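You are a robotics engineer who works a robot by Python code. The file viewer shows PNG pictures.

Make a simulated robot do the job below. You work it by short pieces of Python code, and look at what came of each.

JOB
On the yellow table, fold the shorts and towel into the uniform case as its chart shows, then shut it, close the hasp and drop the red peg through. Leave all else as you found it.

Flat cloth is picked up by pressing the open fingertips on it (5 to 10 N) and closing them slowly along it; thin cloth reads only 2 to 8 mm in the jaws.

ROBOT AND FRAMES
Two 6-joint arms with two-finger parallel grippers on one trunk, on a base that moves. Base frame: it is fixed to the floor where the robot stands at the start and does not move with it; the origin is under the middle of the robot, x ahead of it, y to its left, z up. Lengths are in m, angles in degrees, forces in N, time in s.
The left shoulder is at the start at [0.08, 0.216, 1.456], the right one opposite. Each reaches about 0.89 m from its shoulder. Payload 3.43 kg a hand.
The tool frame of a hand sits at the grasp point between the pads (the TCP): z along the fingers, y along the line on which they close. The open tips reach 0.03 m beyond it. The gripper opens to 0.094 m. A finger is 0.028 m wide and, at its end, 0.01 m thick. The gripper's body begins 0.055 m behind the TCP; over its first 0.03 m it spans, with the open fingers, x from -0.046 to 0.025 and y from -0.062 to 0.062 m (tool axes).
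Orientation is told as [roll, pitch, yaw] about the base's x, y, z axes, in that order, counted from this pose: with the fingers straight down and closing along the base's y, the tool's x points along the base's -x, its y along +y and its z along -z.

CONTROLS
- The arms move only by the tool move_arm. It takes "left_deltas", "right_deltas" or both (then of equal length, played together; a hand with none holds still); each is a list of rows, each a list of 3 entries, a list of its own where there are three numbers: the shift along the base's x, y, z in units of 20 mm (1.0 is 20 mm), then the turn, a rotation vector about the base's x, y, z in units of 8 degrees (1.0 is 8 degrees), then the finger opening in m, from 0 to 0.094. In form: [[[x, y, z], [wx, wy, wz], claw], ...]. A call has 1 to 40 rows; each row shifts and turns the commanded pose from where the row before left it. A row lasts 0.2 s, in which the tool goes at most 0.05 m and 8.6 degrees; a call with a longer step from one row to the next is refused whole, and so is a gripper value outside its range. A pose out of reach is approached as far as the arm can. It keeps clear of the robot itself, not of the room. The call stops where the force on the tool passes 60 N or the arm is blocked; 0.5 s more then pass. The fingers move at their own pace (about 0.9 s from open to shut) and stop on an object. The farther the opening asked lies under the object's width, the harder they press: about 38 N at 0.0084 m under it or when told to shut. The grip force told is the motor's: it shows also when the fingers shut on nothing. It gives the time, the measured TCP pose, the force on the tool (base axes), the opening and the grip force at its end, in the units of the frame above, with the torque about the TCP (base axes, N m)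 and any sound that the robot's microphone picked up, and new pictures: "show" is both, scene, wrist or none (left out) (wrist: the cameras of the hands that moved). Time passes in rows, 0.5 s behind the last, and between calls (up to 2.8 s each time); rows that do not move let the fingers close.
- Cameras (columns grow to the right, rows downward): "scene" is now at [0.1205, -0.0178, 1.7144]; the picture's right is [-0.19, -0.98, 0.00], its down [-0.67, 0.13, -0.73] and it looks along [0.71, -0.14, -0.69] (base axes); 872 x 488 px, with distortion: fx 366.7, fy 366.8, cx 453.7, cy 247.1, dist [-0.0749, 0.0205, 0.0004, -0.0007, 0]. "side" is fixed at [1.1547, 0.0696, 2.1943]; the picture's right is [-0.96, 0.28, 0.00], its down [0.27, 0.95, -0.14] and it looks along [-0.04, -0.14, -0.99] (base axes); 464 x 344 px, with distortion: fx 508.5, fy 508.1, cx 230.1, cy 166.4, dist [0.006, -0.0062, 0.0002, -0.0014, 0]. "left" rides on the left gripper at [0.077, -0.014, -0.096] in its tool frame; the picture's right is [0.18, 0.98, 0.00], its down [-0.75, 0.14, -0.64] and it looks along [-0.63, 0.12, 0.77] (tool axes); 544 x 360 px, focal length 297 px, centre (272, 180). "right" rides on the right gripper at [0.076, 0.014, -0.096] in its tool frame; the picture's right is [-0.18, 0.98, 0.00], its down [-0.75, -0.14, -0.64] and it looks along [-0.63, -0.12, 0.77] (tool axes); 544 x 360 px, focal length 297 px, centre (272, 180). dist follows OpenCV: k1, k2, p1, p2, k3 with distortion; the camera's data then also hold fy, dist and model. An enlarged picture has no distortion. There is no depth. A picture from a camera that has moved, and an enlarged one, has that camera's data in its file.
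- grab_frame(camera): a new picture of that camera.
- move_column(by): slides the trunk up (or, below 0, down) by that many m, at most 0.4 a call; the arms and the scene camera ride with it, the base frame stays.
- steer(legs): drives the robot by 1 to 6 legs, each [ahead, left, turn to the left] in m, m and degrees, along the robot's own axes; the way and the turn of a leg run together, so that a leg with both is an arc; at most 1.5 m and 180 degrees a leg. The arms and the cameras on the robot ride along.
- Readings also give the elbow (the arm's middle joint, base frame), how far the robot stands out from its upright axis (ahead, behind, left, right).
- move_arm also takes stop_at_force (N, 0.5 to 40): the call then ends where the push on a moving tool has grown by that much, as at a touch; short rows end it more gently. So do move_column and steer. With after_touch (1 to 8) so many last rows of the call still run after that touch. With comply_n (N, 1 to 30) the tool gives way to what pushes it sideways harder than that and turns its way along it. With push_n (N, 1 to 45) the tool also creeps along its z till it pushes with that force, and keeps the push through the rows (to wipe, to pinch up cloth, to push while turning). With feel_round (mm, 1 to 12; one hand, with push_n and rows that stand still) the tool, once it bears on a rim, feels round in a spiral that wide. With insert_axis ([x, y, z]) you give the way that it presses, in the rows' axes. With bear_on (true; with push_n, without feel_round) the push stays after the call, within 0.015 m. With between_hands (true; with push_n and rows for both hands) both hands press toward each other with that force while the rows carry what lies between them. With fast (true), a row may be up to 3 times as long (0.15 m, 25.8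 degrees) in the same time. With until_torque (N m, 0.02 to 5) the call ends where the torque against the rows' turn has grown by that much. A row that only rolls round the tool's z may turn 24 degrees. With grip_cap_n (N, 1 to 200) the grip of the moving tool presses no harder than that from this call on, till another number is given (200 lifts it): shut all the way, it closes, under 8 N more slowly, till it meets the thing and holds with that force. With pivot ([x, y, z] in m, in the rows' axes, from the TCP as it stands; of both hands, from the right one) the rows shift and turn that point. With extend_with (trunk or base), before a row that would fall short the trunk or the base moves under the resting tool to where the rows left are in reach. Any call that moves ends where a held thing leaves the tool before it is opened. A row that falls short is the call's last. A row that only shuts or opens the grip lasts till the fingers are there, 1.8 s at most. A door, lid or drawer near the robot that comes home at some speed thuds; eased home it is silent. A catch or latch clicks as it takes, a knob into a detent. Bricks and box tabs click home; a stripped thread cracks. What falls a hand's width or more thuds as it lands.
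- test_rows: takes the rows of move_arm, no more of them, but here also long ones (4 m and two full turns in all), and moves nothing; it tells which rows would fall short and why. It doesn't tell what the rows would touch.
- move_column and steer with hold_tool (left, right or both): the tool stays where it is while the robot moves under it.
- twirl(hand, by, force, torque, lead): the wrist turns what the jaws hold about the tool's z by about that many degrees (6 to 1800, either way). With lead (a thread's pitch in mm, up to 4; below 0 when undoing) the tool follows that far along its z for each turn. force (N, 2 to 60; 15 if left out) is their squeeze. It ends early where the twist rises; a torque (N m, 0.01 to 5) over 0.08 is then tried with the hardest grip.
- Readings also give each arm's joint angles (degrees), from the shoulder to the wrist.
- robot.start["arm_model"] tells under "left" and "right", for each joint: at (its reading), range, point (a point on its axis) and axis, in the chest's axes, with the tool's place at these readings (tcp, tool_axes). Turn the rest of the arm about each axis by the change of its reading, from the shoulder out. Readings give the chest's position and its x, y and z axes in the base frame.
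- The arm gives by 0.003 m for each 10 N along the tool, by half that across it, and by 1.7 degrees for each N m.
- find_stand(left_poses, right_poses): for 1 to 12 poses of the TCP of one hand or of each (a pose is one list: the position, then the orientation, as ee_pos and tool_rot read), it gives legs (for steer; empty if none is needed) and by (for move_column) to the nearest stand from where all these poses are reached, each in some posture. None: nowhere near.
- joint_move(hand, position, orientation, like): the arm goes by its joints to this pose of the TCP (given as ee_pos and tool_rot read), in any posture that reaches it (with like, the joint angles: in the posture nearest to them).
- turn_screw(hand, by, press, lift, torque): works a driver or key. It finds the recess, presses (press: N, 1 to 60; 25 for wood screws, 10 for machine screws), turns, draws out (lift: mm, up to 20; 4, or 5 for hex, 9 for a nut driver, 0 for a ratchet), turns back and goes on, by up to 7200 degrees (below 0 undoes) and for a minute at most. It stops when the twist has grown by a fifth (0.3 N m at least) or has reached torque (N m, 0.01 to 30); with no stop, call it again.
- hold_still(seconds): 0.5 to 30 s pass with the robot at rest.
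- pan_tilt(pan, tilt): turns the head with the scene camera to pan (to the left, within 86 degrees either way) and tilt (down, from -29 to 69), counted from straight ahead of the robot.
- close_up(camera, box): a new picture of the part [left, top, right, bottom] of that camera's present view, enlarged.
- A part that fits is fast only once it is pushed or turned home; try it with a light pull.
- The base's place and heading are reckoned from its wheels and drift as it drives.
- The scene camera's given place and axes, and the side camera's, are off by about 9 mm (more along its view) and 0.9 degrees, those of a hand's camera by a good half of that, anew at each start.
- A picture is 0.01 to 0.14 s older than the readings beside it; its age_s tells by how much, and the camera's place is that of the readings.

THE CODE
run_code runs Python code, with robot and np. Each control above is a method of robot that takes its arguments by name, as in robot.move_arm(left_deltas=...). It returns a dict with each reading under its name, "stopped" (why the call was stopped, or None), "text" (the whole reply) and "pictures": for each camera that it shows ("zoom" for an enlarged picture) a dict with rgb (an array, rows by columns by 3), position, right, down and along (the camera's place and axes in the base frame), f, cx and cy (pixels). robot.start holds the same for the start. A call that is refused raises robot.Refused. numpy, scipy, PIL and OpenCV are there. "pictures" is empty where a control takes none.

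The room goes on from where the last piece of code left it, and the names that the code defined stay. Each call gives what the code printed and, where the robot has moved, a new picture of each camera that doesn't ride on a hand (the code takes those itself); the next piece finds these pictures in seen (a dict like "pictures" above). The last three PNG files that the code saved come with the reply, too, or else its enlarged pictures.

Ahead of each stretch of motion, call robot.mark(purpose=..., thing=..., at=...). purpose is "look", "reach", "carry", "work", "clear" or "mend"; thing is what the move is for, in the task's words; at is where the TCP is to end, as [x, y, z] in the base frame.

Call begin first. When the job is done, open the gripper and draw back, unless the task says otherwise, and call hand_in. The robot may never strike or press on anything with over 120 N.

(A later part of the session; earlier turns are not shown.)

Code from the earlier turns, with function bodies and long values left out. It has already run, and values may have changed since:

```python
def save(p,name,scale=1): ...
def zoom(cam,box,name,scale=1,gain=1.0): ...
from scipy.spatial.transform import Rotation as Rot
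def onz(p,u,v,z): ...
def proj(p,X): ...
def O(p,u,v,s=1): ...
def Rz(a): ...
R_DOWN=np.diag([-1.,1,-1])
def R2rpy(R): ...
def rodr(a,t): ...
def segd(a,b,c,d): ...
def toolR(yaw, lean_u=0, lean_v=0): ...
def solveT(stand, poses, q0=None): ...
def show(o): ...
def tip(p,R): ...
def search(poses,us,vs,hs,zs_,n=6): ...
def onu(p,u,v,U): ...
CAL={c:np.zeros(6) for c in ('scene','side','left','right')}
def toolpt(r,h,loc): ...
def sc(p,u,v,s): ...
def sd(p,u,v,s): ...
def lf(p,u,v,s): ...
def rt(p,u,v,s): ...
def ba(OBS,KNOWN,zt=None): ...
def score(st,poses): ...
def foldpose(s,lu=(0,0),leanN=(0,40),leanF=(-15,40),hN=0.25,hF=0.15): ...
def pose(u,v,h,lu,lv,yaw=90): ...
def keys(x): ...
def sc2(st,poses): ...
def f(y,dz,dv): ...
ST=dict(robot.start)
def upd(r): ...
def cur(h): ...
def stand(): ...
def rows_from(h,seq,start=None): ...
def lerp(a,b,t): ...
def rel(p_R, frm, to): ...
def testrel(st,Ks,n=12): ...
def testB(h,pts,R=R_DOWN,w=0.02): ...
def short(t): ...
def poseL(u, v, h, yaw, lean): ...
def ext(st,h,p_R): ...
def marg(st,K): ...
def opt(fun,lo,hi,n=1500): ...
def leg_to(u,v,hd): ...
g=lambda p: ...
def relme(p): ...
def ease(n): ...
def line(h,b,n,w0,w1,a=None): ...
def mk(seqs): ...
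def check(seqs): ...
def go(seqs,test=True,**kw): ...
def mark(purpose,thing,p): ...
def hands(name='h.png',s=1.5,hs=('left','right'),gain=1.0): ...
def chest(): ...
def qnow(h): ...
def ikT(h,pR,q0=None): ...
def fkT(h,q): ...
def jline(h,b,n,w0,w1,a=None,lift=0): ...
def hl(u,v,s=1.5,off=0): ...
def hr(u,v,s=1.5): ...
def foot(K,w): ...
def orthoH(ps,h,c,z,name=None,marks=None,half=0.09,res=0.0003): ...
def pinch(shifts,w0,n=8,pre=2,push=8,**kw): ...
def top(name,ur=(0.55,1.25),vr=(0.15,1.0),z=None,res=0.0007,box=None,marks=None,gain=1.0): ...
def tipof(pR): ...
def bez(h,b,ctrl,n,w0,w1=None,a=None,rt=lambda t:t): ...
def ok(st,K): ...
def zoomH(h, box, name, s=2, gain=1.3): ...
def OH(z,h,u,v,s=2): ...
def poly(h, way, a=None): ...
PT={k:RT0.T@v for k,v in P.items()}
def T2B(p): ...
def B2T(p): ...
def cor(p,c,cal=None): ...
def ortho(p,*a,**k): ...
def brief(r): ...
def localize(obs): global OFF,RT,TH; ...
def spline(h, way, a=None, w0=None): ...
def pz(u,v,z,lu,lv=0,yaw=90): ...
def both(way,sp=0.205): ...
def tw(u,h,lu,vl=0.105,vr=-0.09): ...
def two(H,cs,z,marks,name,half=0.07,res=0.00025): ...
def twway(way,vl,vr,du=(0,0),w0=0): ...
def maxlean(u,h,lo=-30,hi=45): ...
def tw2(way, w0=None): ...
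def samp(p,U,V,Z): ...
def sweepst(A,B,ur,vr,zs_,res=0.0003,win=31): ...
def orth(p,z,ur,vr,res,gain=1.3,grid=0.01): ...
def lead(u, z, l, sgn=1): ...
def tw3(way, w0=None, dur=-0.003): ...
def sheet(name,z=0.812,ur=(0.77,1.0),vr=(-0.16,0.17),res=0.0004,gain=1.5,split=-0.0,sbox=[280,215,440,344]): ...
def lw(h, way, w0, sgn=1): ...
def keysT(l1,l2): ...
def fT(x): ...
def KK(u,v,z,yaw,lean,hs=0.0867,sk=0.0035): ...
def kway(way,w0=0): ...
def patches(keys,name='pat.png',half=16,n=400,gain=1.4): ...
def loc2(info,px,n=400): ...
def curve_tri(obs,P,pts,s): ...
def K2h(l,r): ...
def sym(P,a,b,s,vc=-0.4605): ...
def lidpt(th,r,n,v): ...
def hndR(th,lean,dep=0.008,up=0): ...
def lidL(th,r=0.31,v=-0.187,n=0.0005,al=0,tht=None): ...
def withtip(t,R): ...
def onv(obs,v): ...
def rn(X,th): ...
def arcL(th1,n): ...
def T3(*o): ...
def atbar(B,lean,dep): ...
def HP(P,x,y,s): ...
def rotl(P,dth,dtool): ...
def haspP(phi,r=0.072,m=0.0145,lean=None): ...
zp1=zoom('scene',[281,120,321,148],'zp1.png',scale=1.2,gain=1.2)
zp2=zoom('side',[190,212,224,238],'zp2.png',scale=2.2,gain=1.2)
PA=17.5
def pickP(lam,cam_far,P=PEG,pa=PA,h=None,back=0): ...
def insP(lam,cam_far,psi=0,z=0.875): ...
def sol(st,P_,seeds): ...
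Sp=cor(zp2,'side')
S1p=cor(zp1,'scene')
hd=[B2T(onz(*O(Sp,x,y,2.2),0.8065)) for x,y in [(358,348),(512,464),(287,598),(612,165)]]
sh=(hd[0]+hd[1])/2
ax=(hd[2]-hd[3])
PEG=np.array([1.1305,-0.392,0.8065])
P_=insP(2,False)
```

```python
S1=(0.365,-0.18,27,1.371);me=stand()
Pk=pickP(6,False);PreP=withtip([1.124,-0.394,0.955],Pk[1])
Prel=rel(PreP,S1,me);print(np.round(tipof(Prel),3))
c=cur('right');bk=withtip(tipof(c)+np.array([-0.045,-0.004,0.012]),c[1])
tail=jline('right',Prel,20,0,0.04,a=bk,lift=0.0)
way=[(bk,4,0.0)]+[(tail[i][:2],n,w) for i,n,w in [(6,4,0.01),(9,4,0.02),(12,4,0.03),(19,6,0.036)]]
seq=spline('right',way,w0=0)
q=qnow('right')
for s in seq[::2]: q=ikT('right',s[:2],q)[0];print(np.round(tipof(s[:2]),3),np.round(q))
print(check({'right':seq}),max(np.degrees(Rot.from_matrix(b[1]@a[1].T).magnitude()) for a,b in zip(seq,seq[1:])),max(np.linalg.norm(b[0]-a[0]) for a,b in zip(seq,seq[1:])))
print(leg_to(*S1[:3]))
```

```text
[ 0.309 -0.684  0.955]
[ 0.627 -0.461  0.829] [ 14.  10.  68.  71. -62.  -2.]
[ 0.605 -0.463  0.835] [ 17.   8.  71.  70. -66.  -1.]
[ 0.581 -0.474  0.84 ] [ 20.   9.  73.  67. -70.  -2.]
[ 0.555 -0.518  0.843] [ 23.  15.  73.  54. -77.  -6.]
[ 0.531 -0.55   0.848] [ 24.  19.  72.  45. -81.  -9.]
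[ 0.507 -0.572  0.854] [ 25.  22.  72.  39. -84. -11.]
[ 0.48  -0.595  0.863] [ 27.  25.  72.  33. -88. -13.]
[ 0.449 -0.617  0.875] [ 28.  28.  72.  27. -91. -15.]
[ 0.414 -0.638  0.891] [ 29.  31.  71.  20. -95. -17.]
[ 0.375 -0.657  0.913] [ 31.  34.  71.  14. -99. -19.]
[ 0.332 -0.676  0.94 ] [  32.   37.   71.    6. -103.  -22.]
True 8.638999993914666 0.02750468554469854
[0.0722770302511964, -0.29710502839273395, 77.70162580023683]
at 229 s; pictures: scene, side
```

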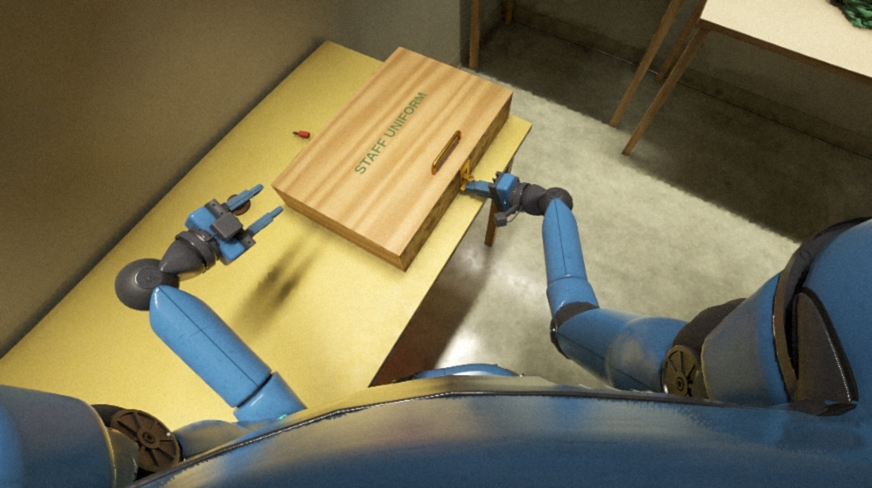

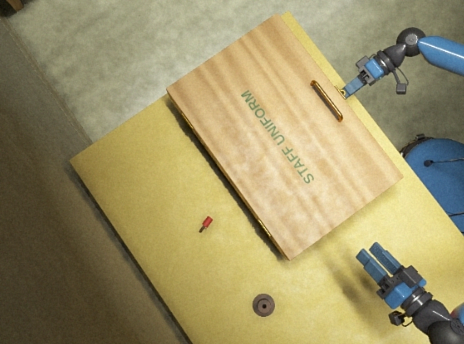

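```python
way=[(bk,4,0.0)]+[(tail[i][:2],n,w) for i,n,w in [(6,4,0.01),(9,4,0.02),(12,4,0.03),(19,7,0.036)]]
way[1]=(way[1][0],5,0.01)
seq=spline('right',way,w0=0)
print(max(np.degrees(Rot.from_matrix(b[1]@a[1].T).magnitude()) for a,b in zip(seq,seq[1:])))
mark('reach','red peg',Pk[0])
r=go({'right':seq})
if not r['stopped']:
    r=brief(robot.steer(legs=[leg_to(*S1[:3])]))
    PT['lid_FL']=np.array([0.658,-0.187,0.8995]);PT['lid_FR']=np.array([0.658,-0.734,0.8995]);PT['lid_BL']=np.array([1.018,-0.187,0.8995])
    info=patches(['lid_FL','lid_BL','stand','bot_FL','staple','table_FR'])
```

```text
6.756098866941642
t=234.3 stop=None stand=[  0.356   0.103 -50.702   1.371]
 left tip=[ 0.8756 -0.1246  1.0452] z=[ 0.05 -0.93 -0.37] F=[0.3 0.2 1.9] w=0.0395 g=0.1 q=[ 36.  -4. 124.  62. -86. -95.]
 right tip=[ 0.3094 -0.6847  0.9555] z=[ 0.06 -0.09 -0.99] F=[0.7 0.1 0.5] w=0.0370 g=0.1 q=[  33.   40.   71.    3. -105.  -24.] 
t=238.1 stop=None stand=[ 0.366 -0.178 26.798  1.371]
 left tip=[0.6942 0.2841 1.0448] z=[ 0.92 -0.15 -0.37] F=[-0.7  1.1  2.2] w=0.0395 g=0.0 q=[ 36.  -4. 124.  62. -86. -95.]
 right tip=[ 1.1235 -0.3863  0.9553] z=[ 0.1   0.04 -0.99] F=[-0.4  0.7  1.7] w=0.0370 g=0.1 q=[  33.   39.   71.    3. -105.  -23.] {'cut short': 'leg 1'}
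at 238 s; pictures: scene, side, pat.png
```

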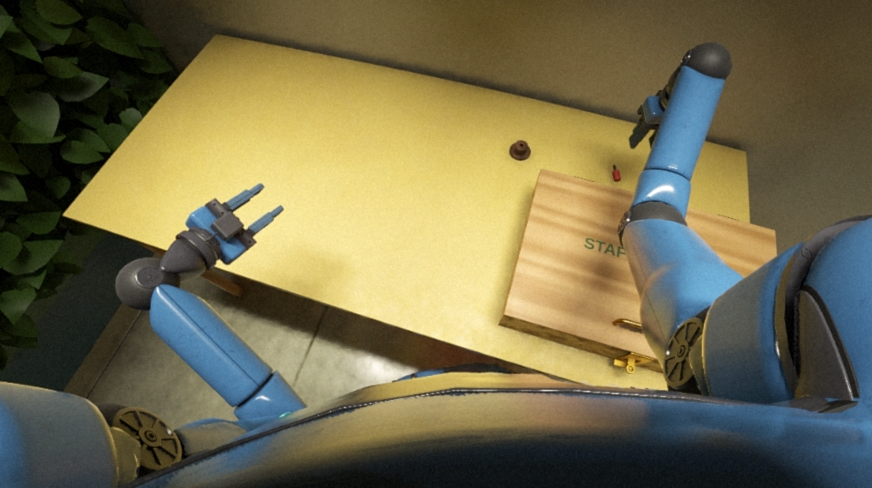

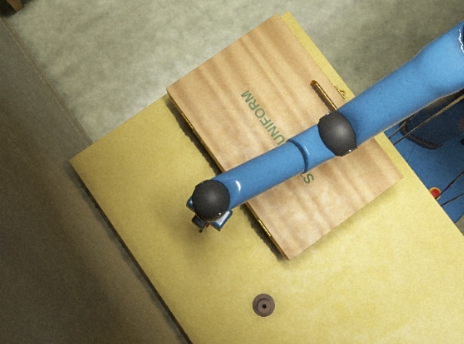

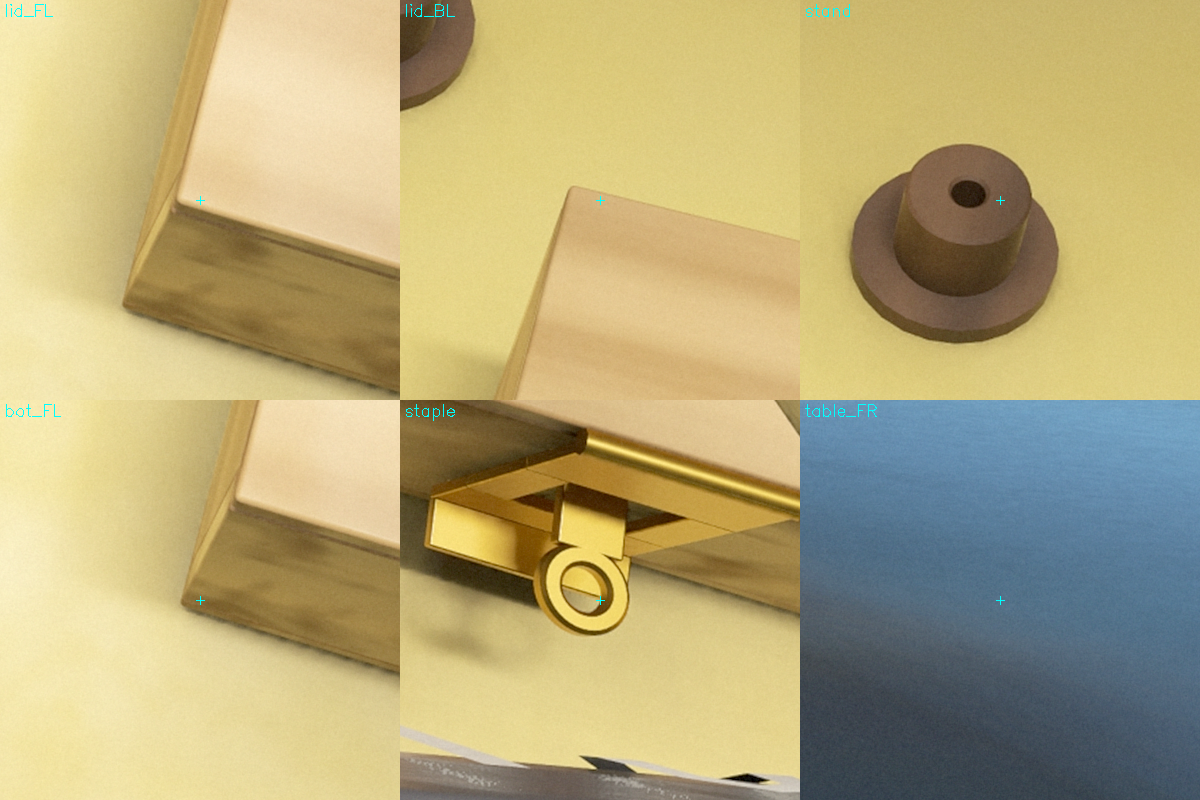

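```python
print([l for l in r['text'].split('\n') if 'cut' in l or 'sound' in l or 'stop' in l])
loc2(info,[(177,202),(570,185),(969,193),(181,606),(587,588)])
print(np.round(tipof(cur('right')),4))
H=hands('h.png',s=2.5,hs=('right',),gain=1.1)
zp1=zoom('scene',[596,159,636,187],'zp1.png',scale=1.2,gain=1.1)
```

```text
['cut short: leg 1']
frame [-0.001   0.0013] 17.900202303989687 res mm [1.  2.5 1.1 1.7 0.7]
[ 0.3665 -0.1789 26.1998  1.3706]
[ 1.1222 -0.395   0.9553]
at 238 s; pictures: h.png, zp1.png
```

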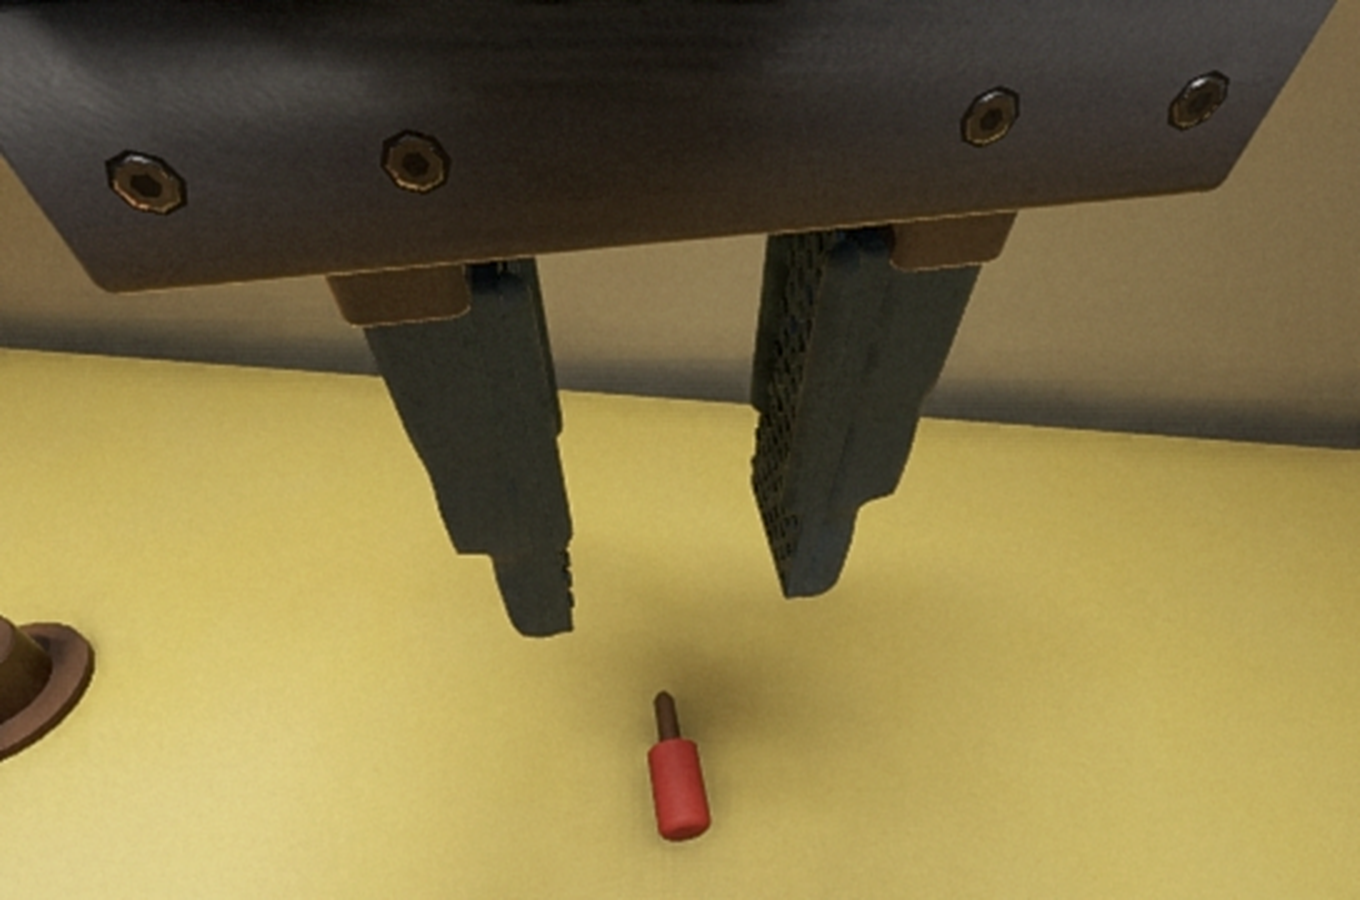

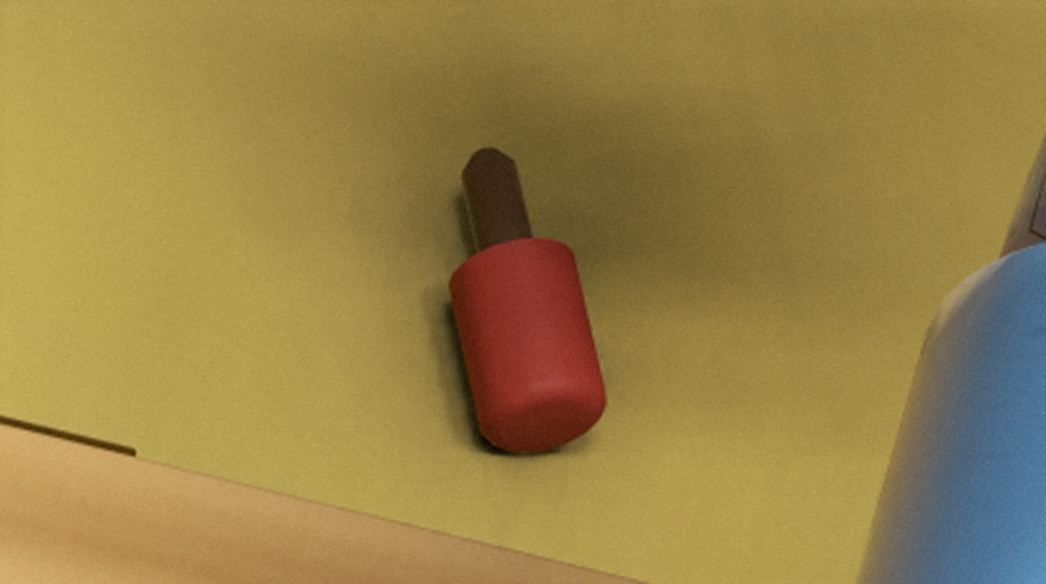

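```python
S1p=cor(zp1,'scene');Hr=cor(H['right'],'right');Hraw=H['right']
print('scene: tip',np.round(B2T(onz(*O(S1p,487,152,1.2),0.8065)),4),'end',np.round(B2T(onz(*O(S1p,547,420,1.2),0.8065)),4),'shoulder',np.round(B2T(onz(*O(S1p,512,268,1.2),0.8065)),4))
for nm,P in (('cal',Hr),('raw',Hraw)):
    print(nm,'tip',np.round(B2T(onz(*HP(P,663,692,2.5),0.8065)),4),'shoulder',np.round(B2T(onz(*HP(P,673,748,2.5),0.8065)),4),'end',np.round(B2T(onz(*HP(P,686,830,2.5),0.8065)),4))
    p,R=cur('right');w=ST['right_gripper_width']
    for s in (1,-1):
        uv=proj(P,T2B(p+R@np.array([0.014,s*w/2,0.03])))[0];print('   pad corner',np.round([(543-uv[0]+0.5)*2.5-0.5,(359-uv[1]+0.5)*2.5-0.5]))
print(CAL)
```

```text
scene: tip [ 1.1671 -0.3814  0.8065] end [ 1.1197 -0.3961  0.8065] shoulder [ 1.1463 -0.3877  0.8065]
cal tip [ 1.1679 -0.3787  0.8065] shoulder [ 1.1469 -0.3852  0.8065] end [ 1.1199 -0.3931  0.8065]
   pad corner [599. 630.]
   pad corner [797. 596.]
raw tip [ 1.1712 -0.3794  0.8065] shoulder [ 1.1499 -0.386   0.8065] end [ 1.1226 -0.3939  0.8065]
   pad corner [594. 644.]
   pad corner [790. 610.]
{'scene': array([-0.0004, -0.0128, -0.0052,  0.0006, -0.0065, -0.0133]), 'side': array([-0.001 ,  0.0004,  0.0043,  0.0033,  0.0014,  0.0103]), 'left': array([ 0.0005, -0.002 , -0.0028, -0.0058,  0.0011,  0.0078]), 'right': array([ 0.0009, -0.0024,  0.0011,  0.0029,  0.0011, -0.0004])}
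at 238 s; pictures: none, as the robot has not moved
```

```python
for dx in (0.003,-0.003):
    C2={k:v.copy() for k,v in CAL.items()};C2['right'][0]+=dx;P=cor(Hraw,'right',C2)
    uv=proj(P,T2B(p+R@np.array([0.014,0,0.03])))[0];x_=(543-uv[0]+0.5)*2.5-0.5;print(dx,round(x_),np.round(B2T(onz(*HP(P,673,748,2.5),0.8065)),4))
    if abs(x_-680)<6: best=C2['right']
CAL['right']=best
Rk=pickP(2,False)[1];PG=np.array([1.1302,-0.3925,0.8012])
r=brief(robot.move_column(by=-0.06))
seq=spline('right',[(withtip(PG+[-0.001,0,0.045],pickP(3,False)[1]),4,0.033),(withtip(PG+[0,0,0.018],Rk),4,0.032)],w0=0.037)
r=go({'right':seq})
H=hands('h.png',s=2.5,hs=('right',),gain=1.3)
zp1=zoom('scene',[590,120,670,180],'zp1.png',scale=1.3,gain=1.2)
```

```text
0.003 716 [ 1.1466 -0.3823  0.8065]
-0.003 683 [ 1.1472 -0.3882  0.8065]
t=239.4 stop=None stand=[ 0.366 -0.179 26.2    1.311]
 left tip=[0.7001 0.2792 0.9855] z=[ 0.91 -0.16 -0.37] F=[-1.   0.8  1.4] w=0.0395 g=0.0 q=[ 36.  -5. 124.  62. -86. -95.]
 right tip=[ 1.1221 -0.3959  0.8957] z=[ 0.1   0.03 -0.99] F=[-1.7 -0.9  1.1] w=0.0370 g=0.0 q=[  33.   39.   71.    3. -105.  -23.] 
t=241.6 stop=None stand=[ 0.366 -0.179 26.2    1.311]
 left tip=[0.7001 0.2792 0.9852] z=[ 0.91 -0.16 -0.37] F=[-0.9  0.7  1.4] w=0.0395 g=0.1 q=[ 36.  -5. 124.  62. -86. -95.]
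 right tip=[ 1.1306 -0.3926  0.819 ] z=[ 0.03  0.01 -1.  ] F=[-0.6  0.1  1.2] w=0.0310 g=0.0 q=[ 32.  43.  51.   1. -92. -23.]
at 242 s; pictures: scene, side, h.png, zp1.png
```

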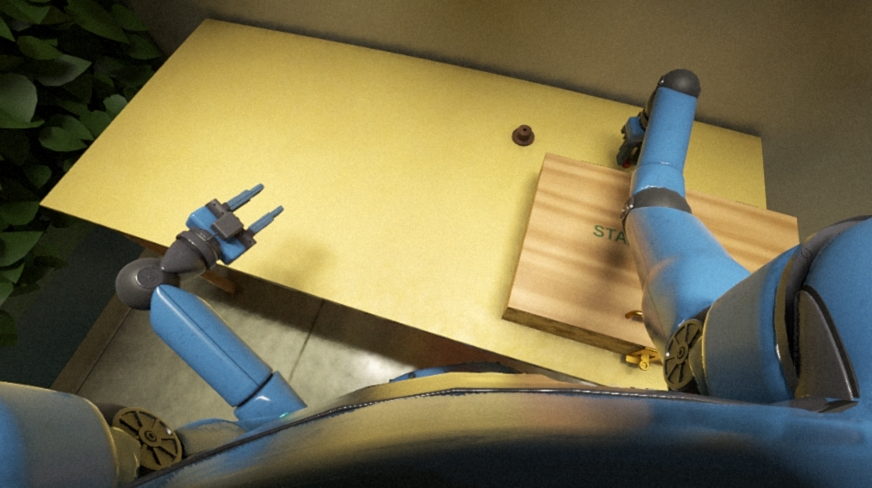

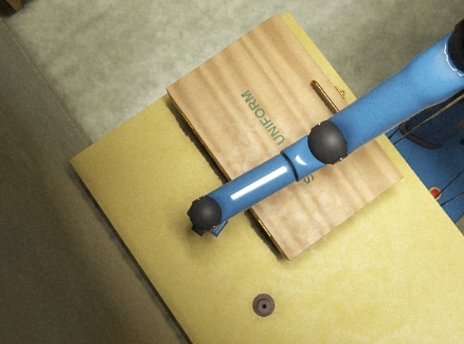

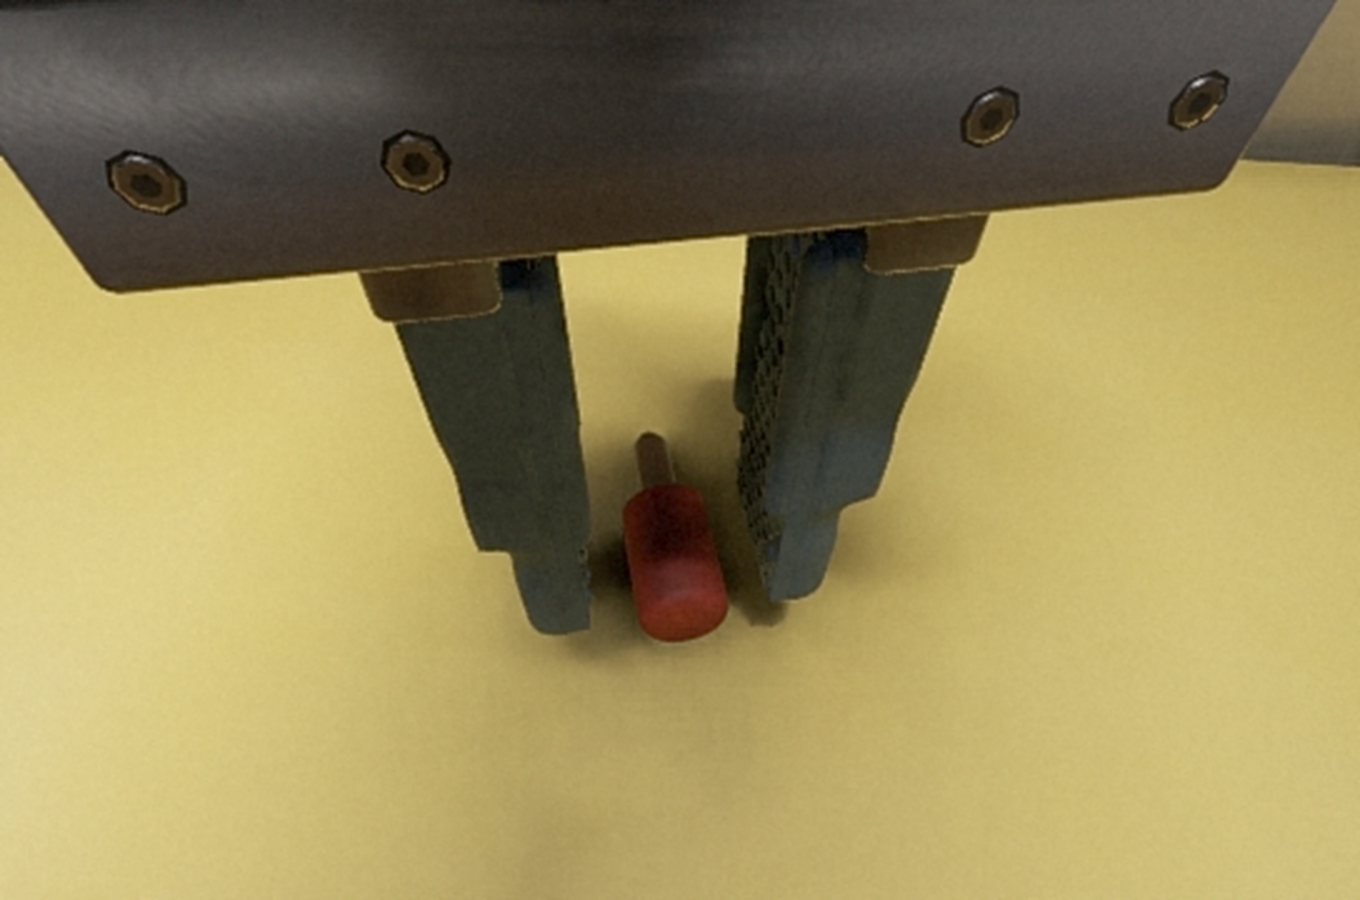

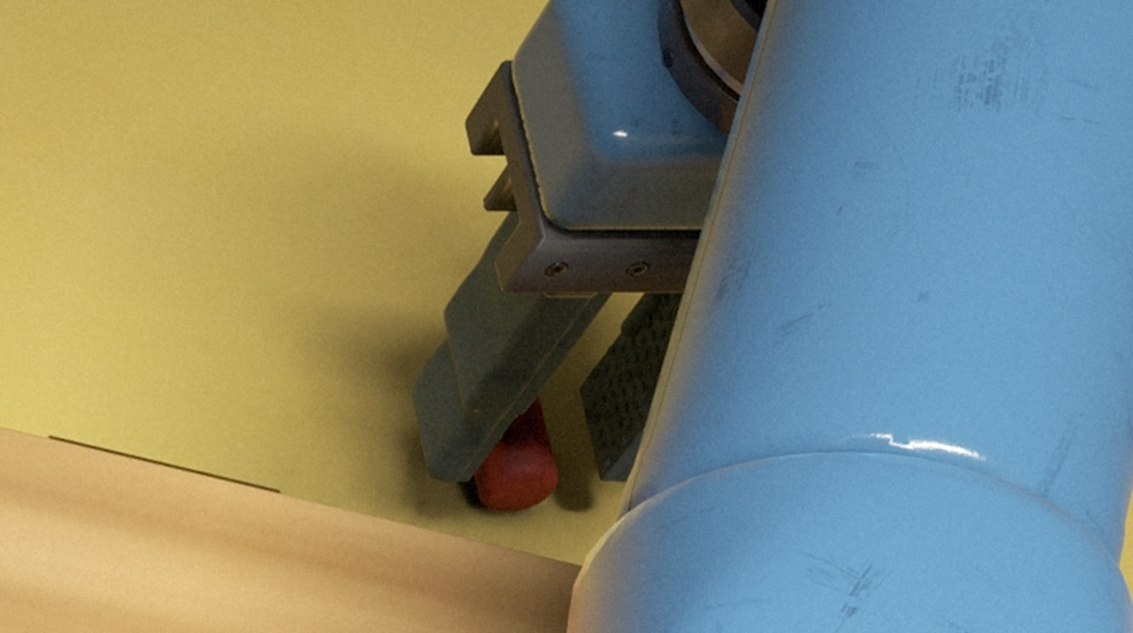

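```python
Hr=cor(H['right'],'right')
print('shoulder',np.round(B2T(onz(*HP(Hr,664,506,2.5),0.8068)),4),'end',np.round(B2T(onz(*HP(Hr,682,612,2.5),0.8068)),4),'tip',np.round(B2T(onz(*HP(Hr,649,435,2.5),0.8068)),4))
G=withtip(PG,Rk)
seq=line('right',G,4,0.031,0.028)+[G+(0.0,)]
r=go({'right':seq},grip_cap_n=25)
H=hands('h.png',s=2.5,hs=('right',),gain=1.4)
```

```text
shoulder [ 1.15   -0.3887  0.8068] end [ 1.124  -0.3958  0.8068] tip [ 1.1711 -0.3821  0.8068]
t=243.8 stop=None stand=[ 0.366 -0.179 26.2    1.311]
 left tip=[0.7    0.2791 0.9852] z=[ 0.91 -0.16 -0.37] F=[-0.9  0.7  1.4] w=0.0395 g=0.1 q=[ 36.  -5. 124.  62. -86. -96.]
 right tip=[ 1.1299 -0.3925  0.8011] z=[ 0.04  0.01 -1.  ] F=[-0.7  0.1  2.3] w=0.0167 g=21.5 q=[ 32.  42.  48.   1. -89. -23.]
at 244 s; pictures: scene, side, h.png
```

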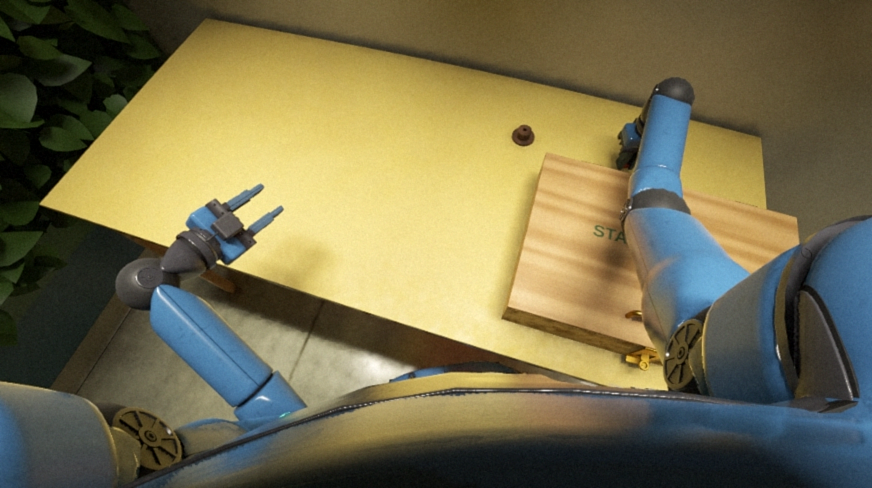

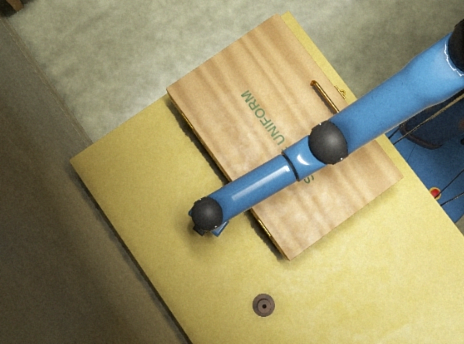

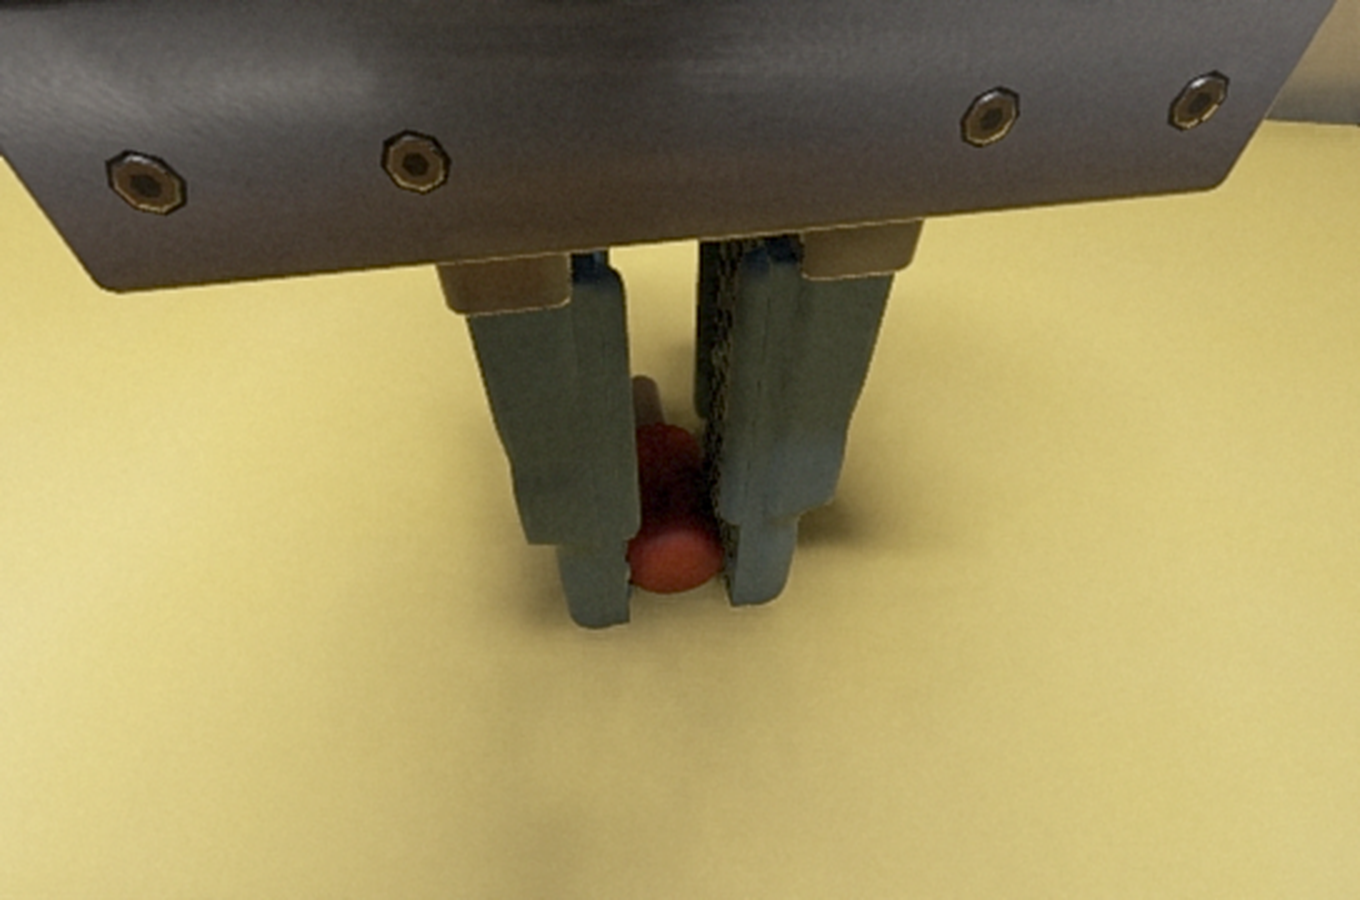

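```python
S2=(0.27,-0.11,-30,1.311)
for z in (0.875,0.92):
    P_=insP(2,False,z=z);s,o=sol(S2,P_,[[10,-10,100,100,-45,70]]);print(np.round(o['q']),round(o['e'],4),np.round(o['el'],2))
up=withtip([1.118,-0.396,0.955],pickP(14,False)[1])
seq=spline('right',[(withtip([1.130,-0.3925,0.835],Rk),3,0),(withtip([1.127,-0.3935,0.90],pickP(5,False)[1]),4,0),(up,4,0)],w0=0)
print(check({'right':seq}),np.round(ikT('right',up)[0]))
# the way from that posture to the ring, as it will be from the next stand
me=stand();qa=ikT('right',up)[0];qb=sol(S2,insP(2,False,z=0.92),[[10,-10,100,100,-45,70]])[1]['q']
path=[fkT('right',qa+(qb-qa)*t) for t in np.linspace(0,1,11)]
for P_ in path: Q=rel(P_,me,S2);print(np.round(tipof(Q),3),np.round(Q[1][:,2],2),np.round(Q[1][:,0],2))
t=robot.test_rows(right_deltas=rows_from('right',[up+(0.,)]+[P_+(0.,) for P_ in path]+[rel(insP(2,False,z=0.872),S2,me)+(0.,)]));print(t['text'])
```

```text
[  5. -21. 104.  97. -36.  80.] 0.0002 [ 0.15 -0.28  0.96]
[  5. -22. 113.  86. -35.  94.] 0.0 [ 0.15 -0.28  0.96]
True [  35.   37.   85.    6. -110.  -23.]
[ 0.508 -0.855  0.955] [ 0.19 -0.15 -0.97] [-0.76  0.61 -0.24]
[ 0.559 -0.818  0.924] [ 0.35 -0.13 -0.93] [-0.65  0.69 -0.33]
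[ 0.603 -0.774  0.902] [ 0.49 -0.08 -0.87] [-0.51  0.78 -0.37]
[ 0.64  -0.724  0.887] [ 0.63 -0.03 -0.78] [-0.35  0.88 -0.32]
[ 0.667 -0.672  0.881] [ 0.74  0.03 -0.67] [-0.21  0.96 -0.19]
[ 0.685 -0.622  0.882] [ 0.83  0.08 -0.55] [-0.08  1.    0.02]
[ 0.692 -0.575  0.887] [ 0.9   0.11 -0.42] [0.01 0.96 0.27]
[ 0.69  -0.535  0.896] [ 0.95  0.12 -0.3 ] [0.06 0.84 0.54]
[ 0.681 -0.502  0.906] [ 0.98  0.11 -0.19] [0.08 0.63 0.77]
[ 0.664 -0.477  0.914] [ 0.99  0.06 -0.1 ] [0.07 0.34 0.94]
[ 0.642 -0.459  0.92 ] [ 1.    0.   -0.04] [0.04 0.   1.  ]
every row is in reach
at 244 s; pictures: scene, side
```

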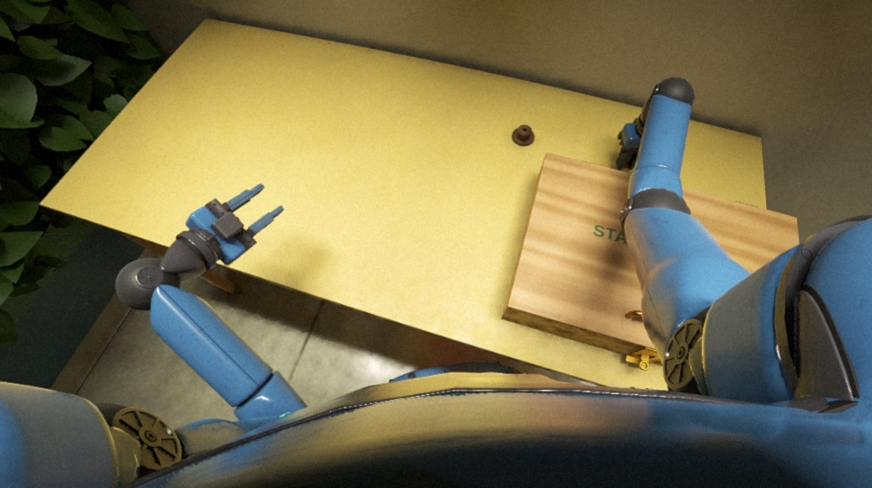

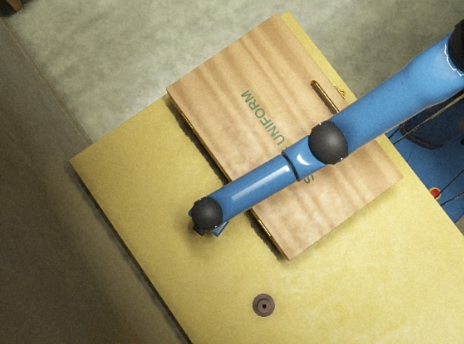

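```python
Rg=cur('right')[1];e_tool=Rg.T@np.array([np.cos(np.radians(17.5)),np.sin(np.radians(17.5)),0]);print(e_tool,insP(2,False)[1]@e_tool)
mark('carry','red peg',insP(2,False)[0])
r=go({'right':seq})
if not r['stopped'] and ST['right_gripper_width']>0.015:
    r=brief(robot.steer(legs=[leg_to(*S2[:3])]))
    info=patches(['lid_FL','lid_BL','stand','bot_FL','staple','table_FR'])
H=hands('h.png',s=2.5,hs=('right',),gain=1.2)
```

```text
[-0.9993  0.0019  0.0366] [ 0.0017 -0.0019 -1.    ]
t=246.5 stop=stopped in row 11 (right hand): the held thing left the tool; the commanded pose is now the measured one stand=[ 0.366 -0.179 26.2    1.311]
 left tip=[0.7001 0.2791 0.9852] z=[ 0.91 -0.16 -0.37] F=[-0.9  1.   1.4] w=0.0395 g=0.0 q=[ 36.  -5. 124.  62. -86. -96.]
 right tip=[ 1.1176 -0.3963  0.9551] z=[ 0.23  0.08 -0.97] F=[-1.5 -1.4 -1.6] w=0.0061 g=0.1 q=[  35.   37.   86.    7. -110.  -23.] {'heard': 'thud', 'stopped in row 11 (right hand)': 'the held thing left the tool; the commanded pose is now the measured one'}
at 247 s; pictures: scene, side, h.png
```

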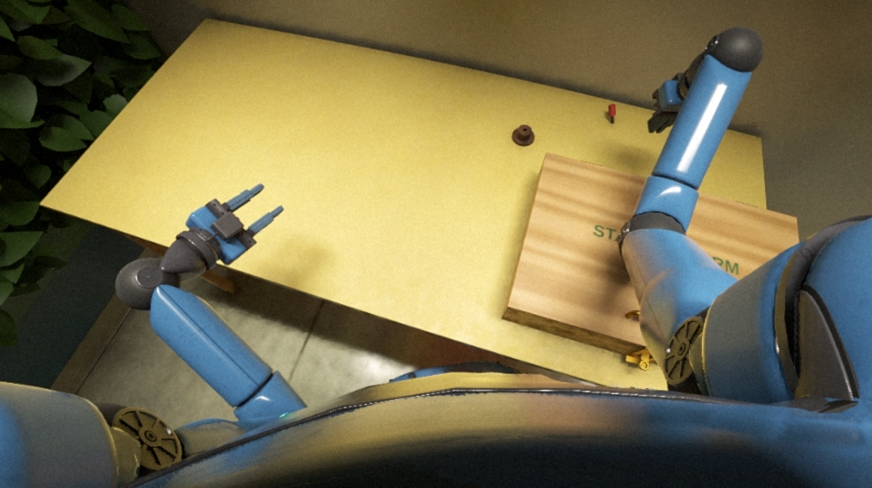

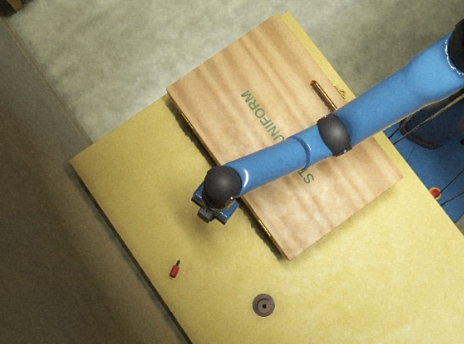

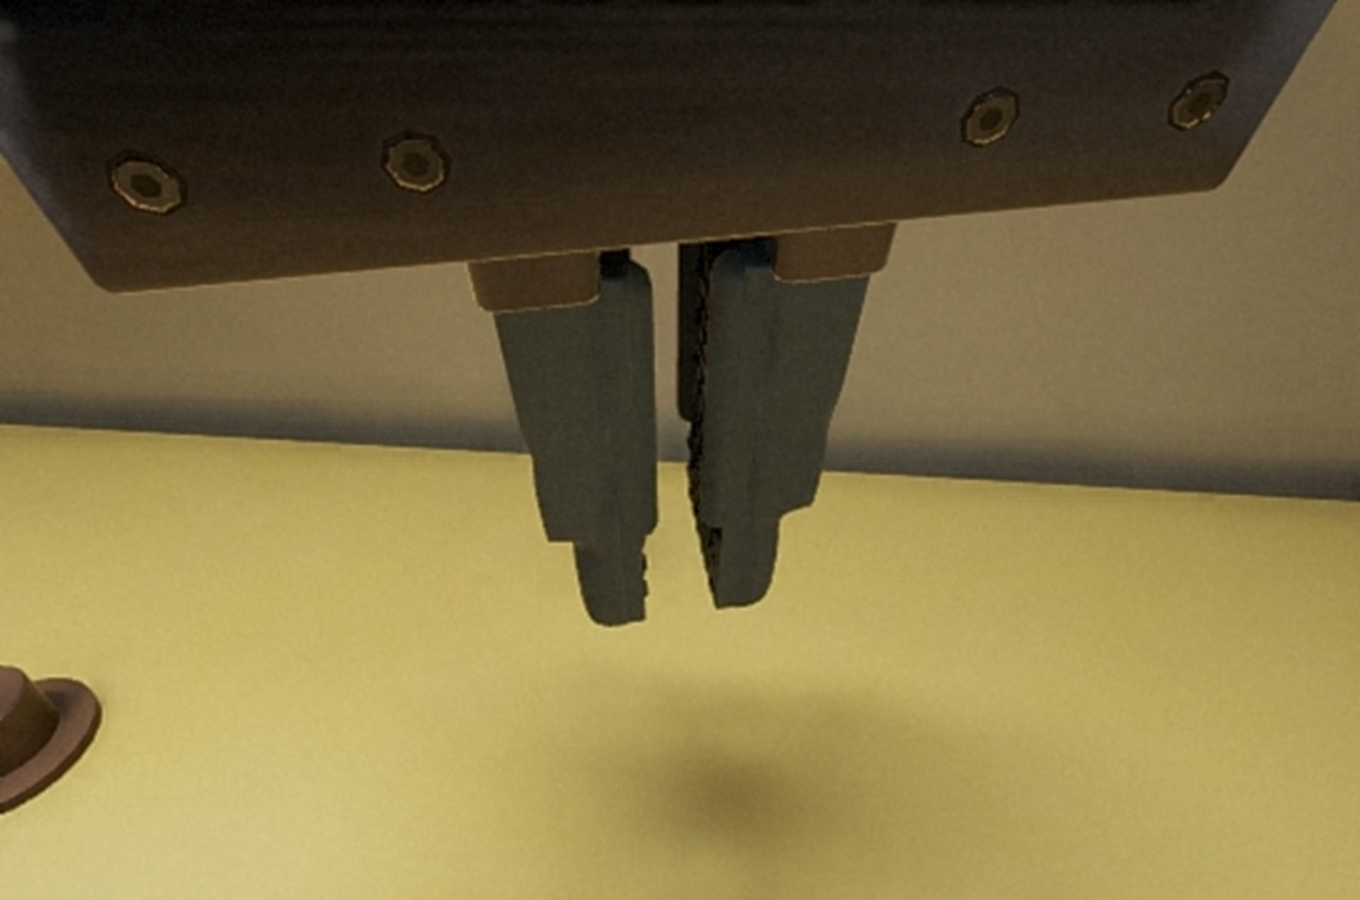

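```python
print(r['text'][-700:])
zp2=zoom('side',[155,254,195,284],'zp2.png',scale=2.2,gain=1.1)
zp1=zoom('scene',[582,93,642,133],'zp1.png',scale=1.2,gain=1.1)
H=hands('h.png',s=2.5,hs=('right',),gain=1.2)
```

```text
35.7]
right_contact_force: [-1.0, -1.8, -1.6]
right_moment: [0.39, -0.19, 0.08]
right_gripper_width: 0.0061
right_finger_force: 0.1
right_joint angles: [34.7, 36.9, 0.0, 85.6, 6.7, -109.7, -23.3]
right_elbow: [0.854, -0.114, 1.044]
right joints allow a turn about the tool's z of: [190.0, -140.0]
trunk travel left (down, up): [-0.643, 0.197]
robot x, y, heading: [0.4027, -0.0564, 44.1]
stands out: [0.6, 0.38, 0.46, 0.58]
chest position: [0.4025, -0.0556, 1.3111]
chest axes: [[0.7167, 0.6974, -0.0001], [-0.6974, 0.7167, 0.0], [0.0001, 0.0001, 1.0]]
head pan, tilt: [-10.1, 66.0]
heard: thud
stopped in row 11 (right hand): the held thing left the tool; the commanded pose is now the measured one
at 247 s; pictures: zp2.png, zp1.png, h.png
```

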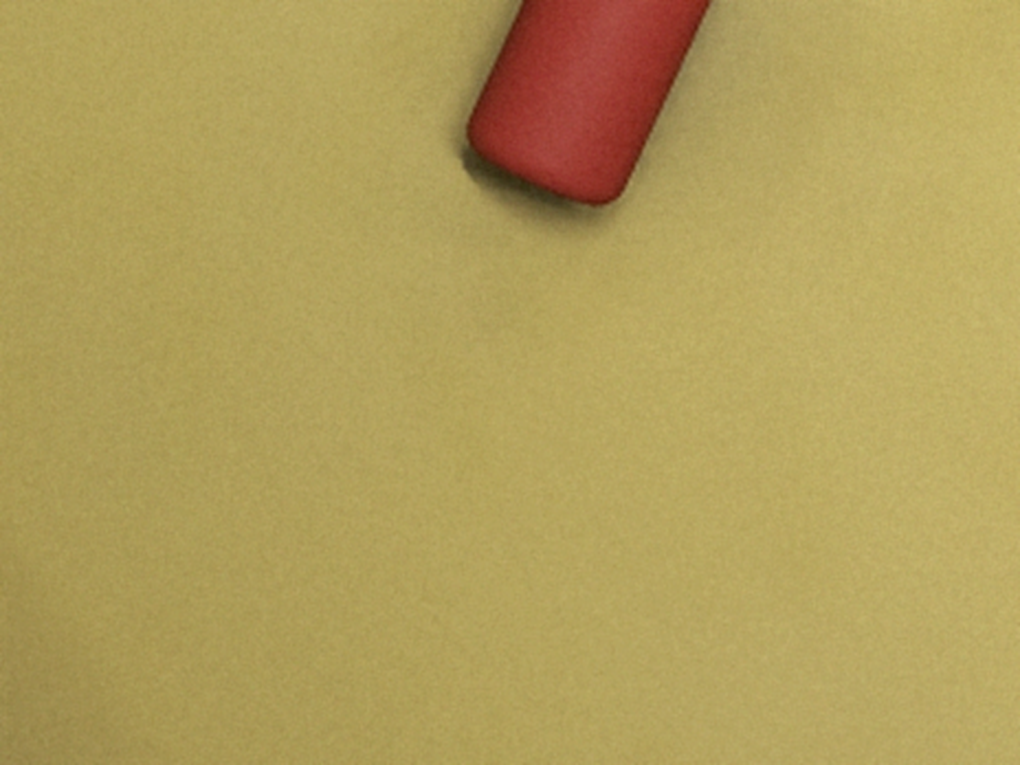

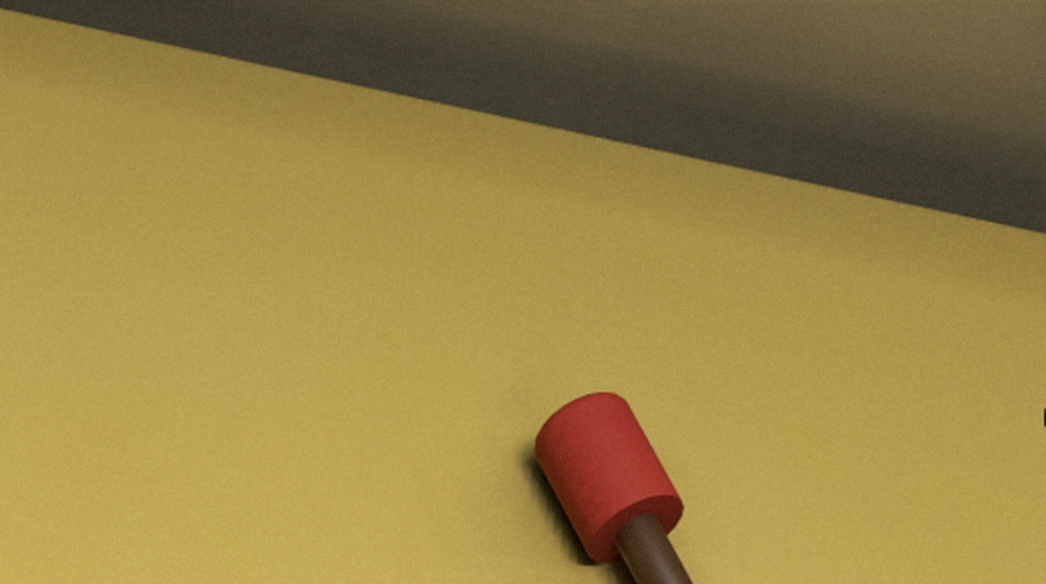

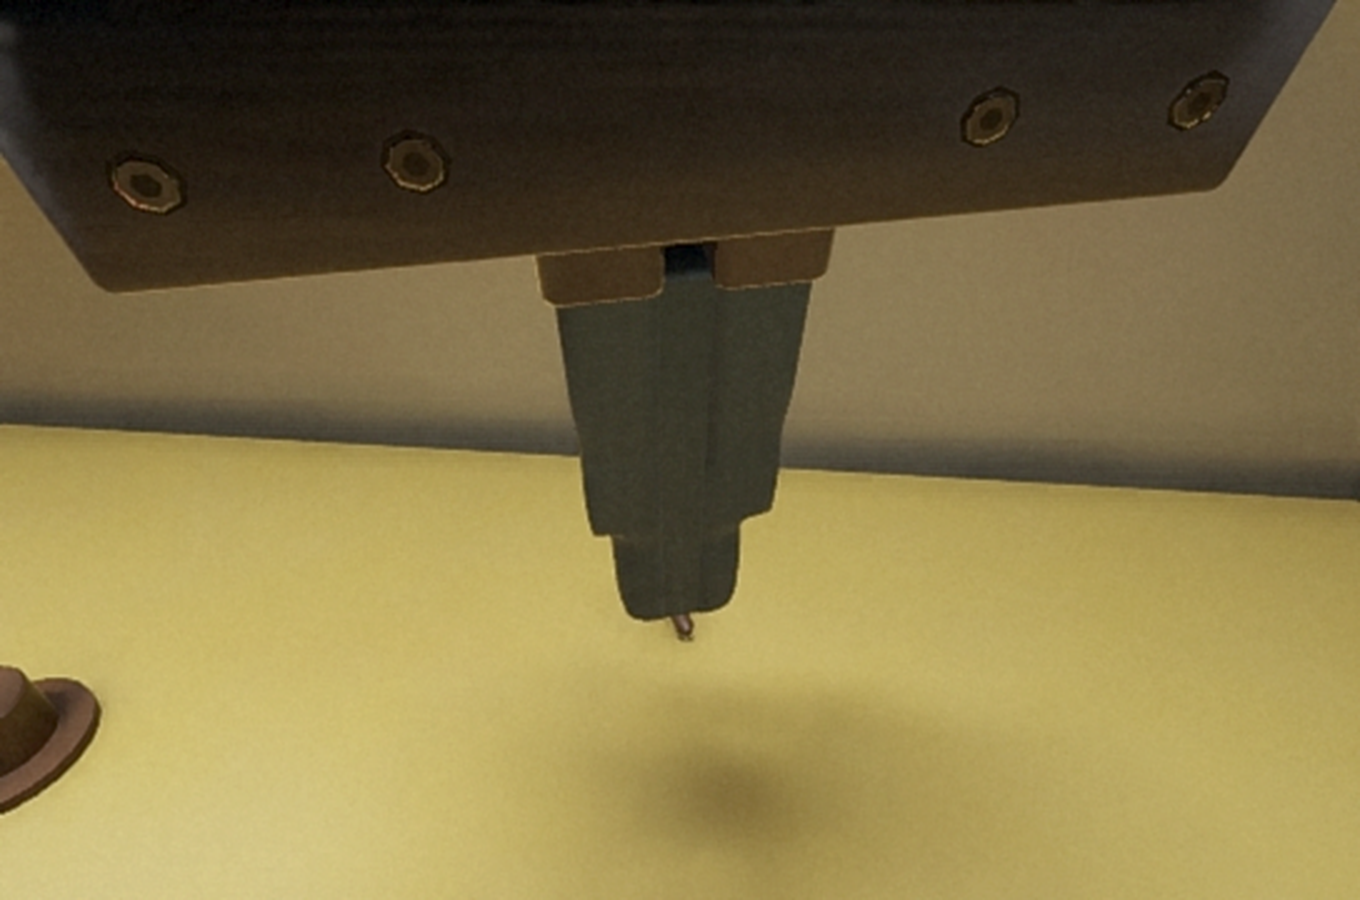

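```python
zp2=zoom('side',[159,230,203,263],'zp2.png',scale=2.2,gain=1.1)
zp1=zoom('scene',[595,110,645,142],'zp1.png',scale=1.2,gain=1.1)
p=robot.grab_frame(camera='side')['pictures']['side'];save(p['rgb'],'side.png',2)
```

```text
at 247 s; pictures: zp2.png, zp1.png, side.png
```

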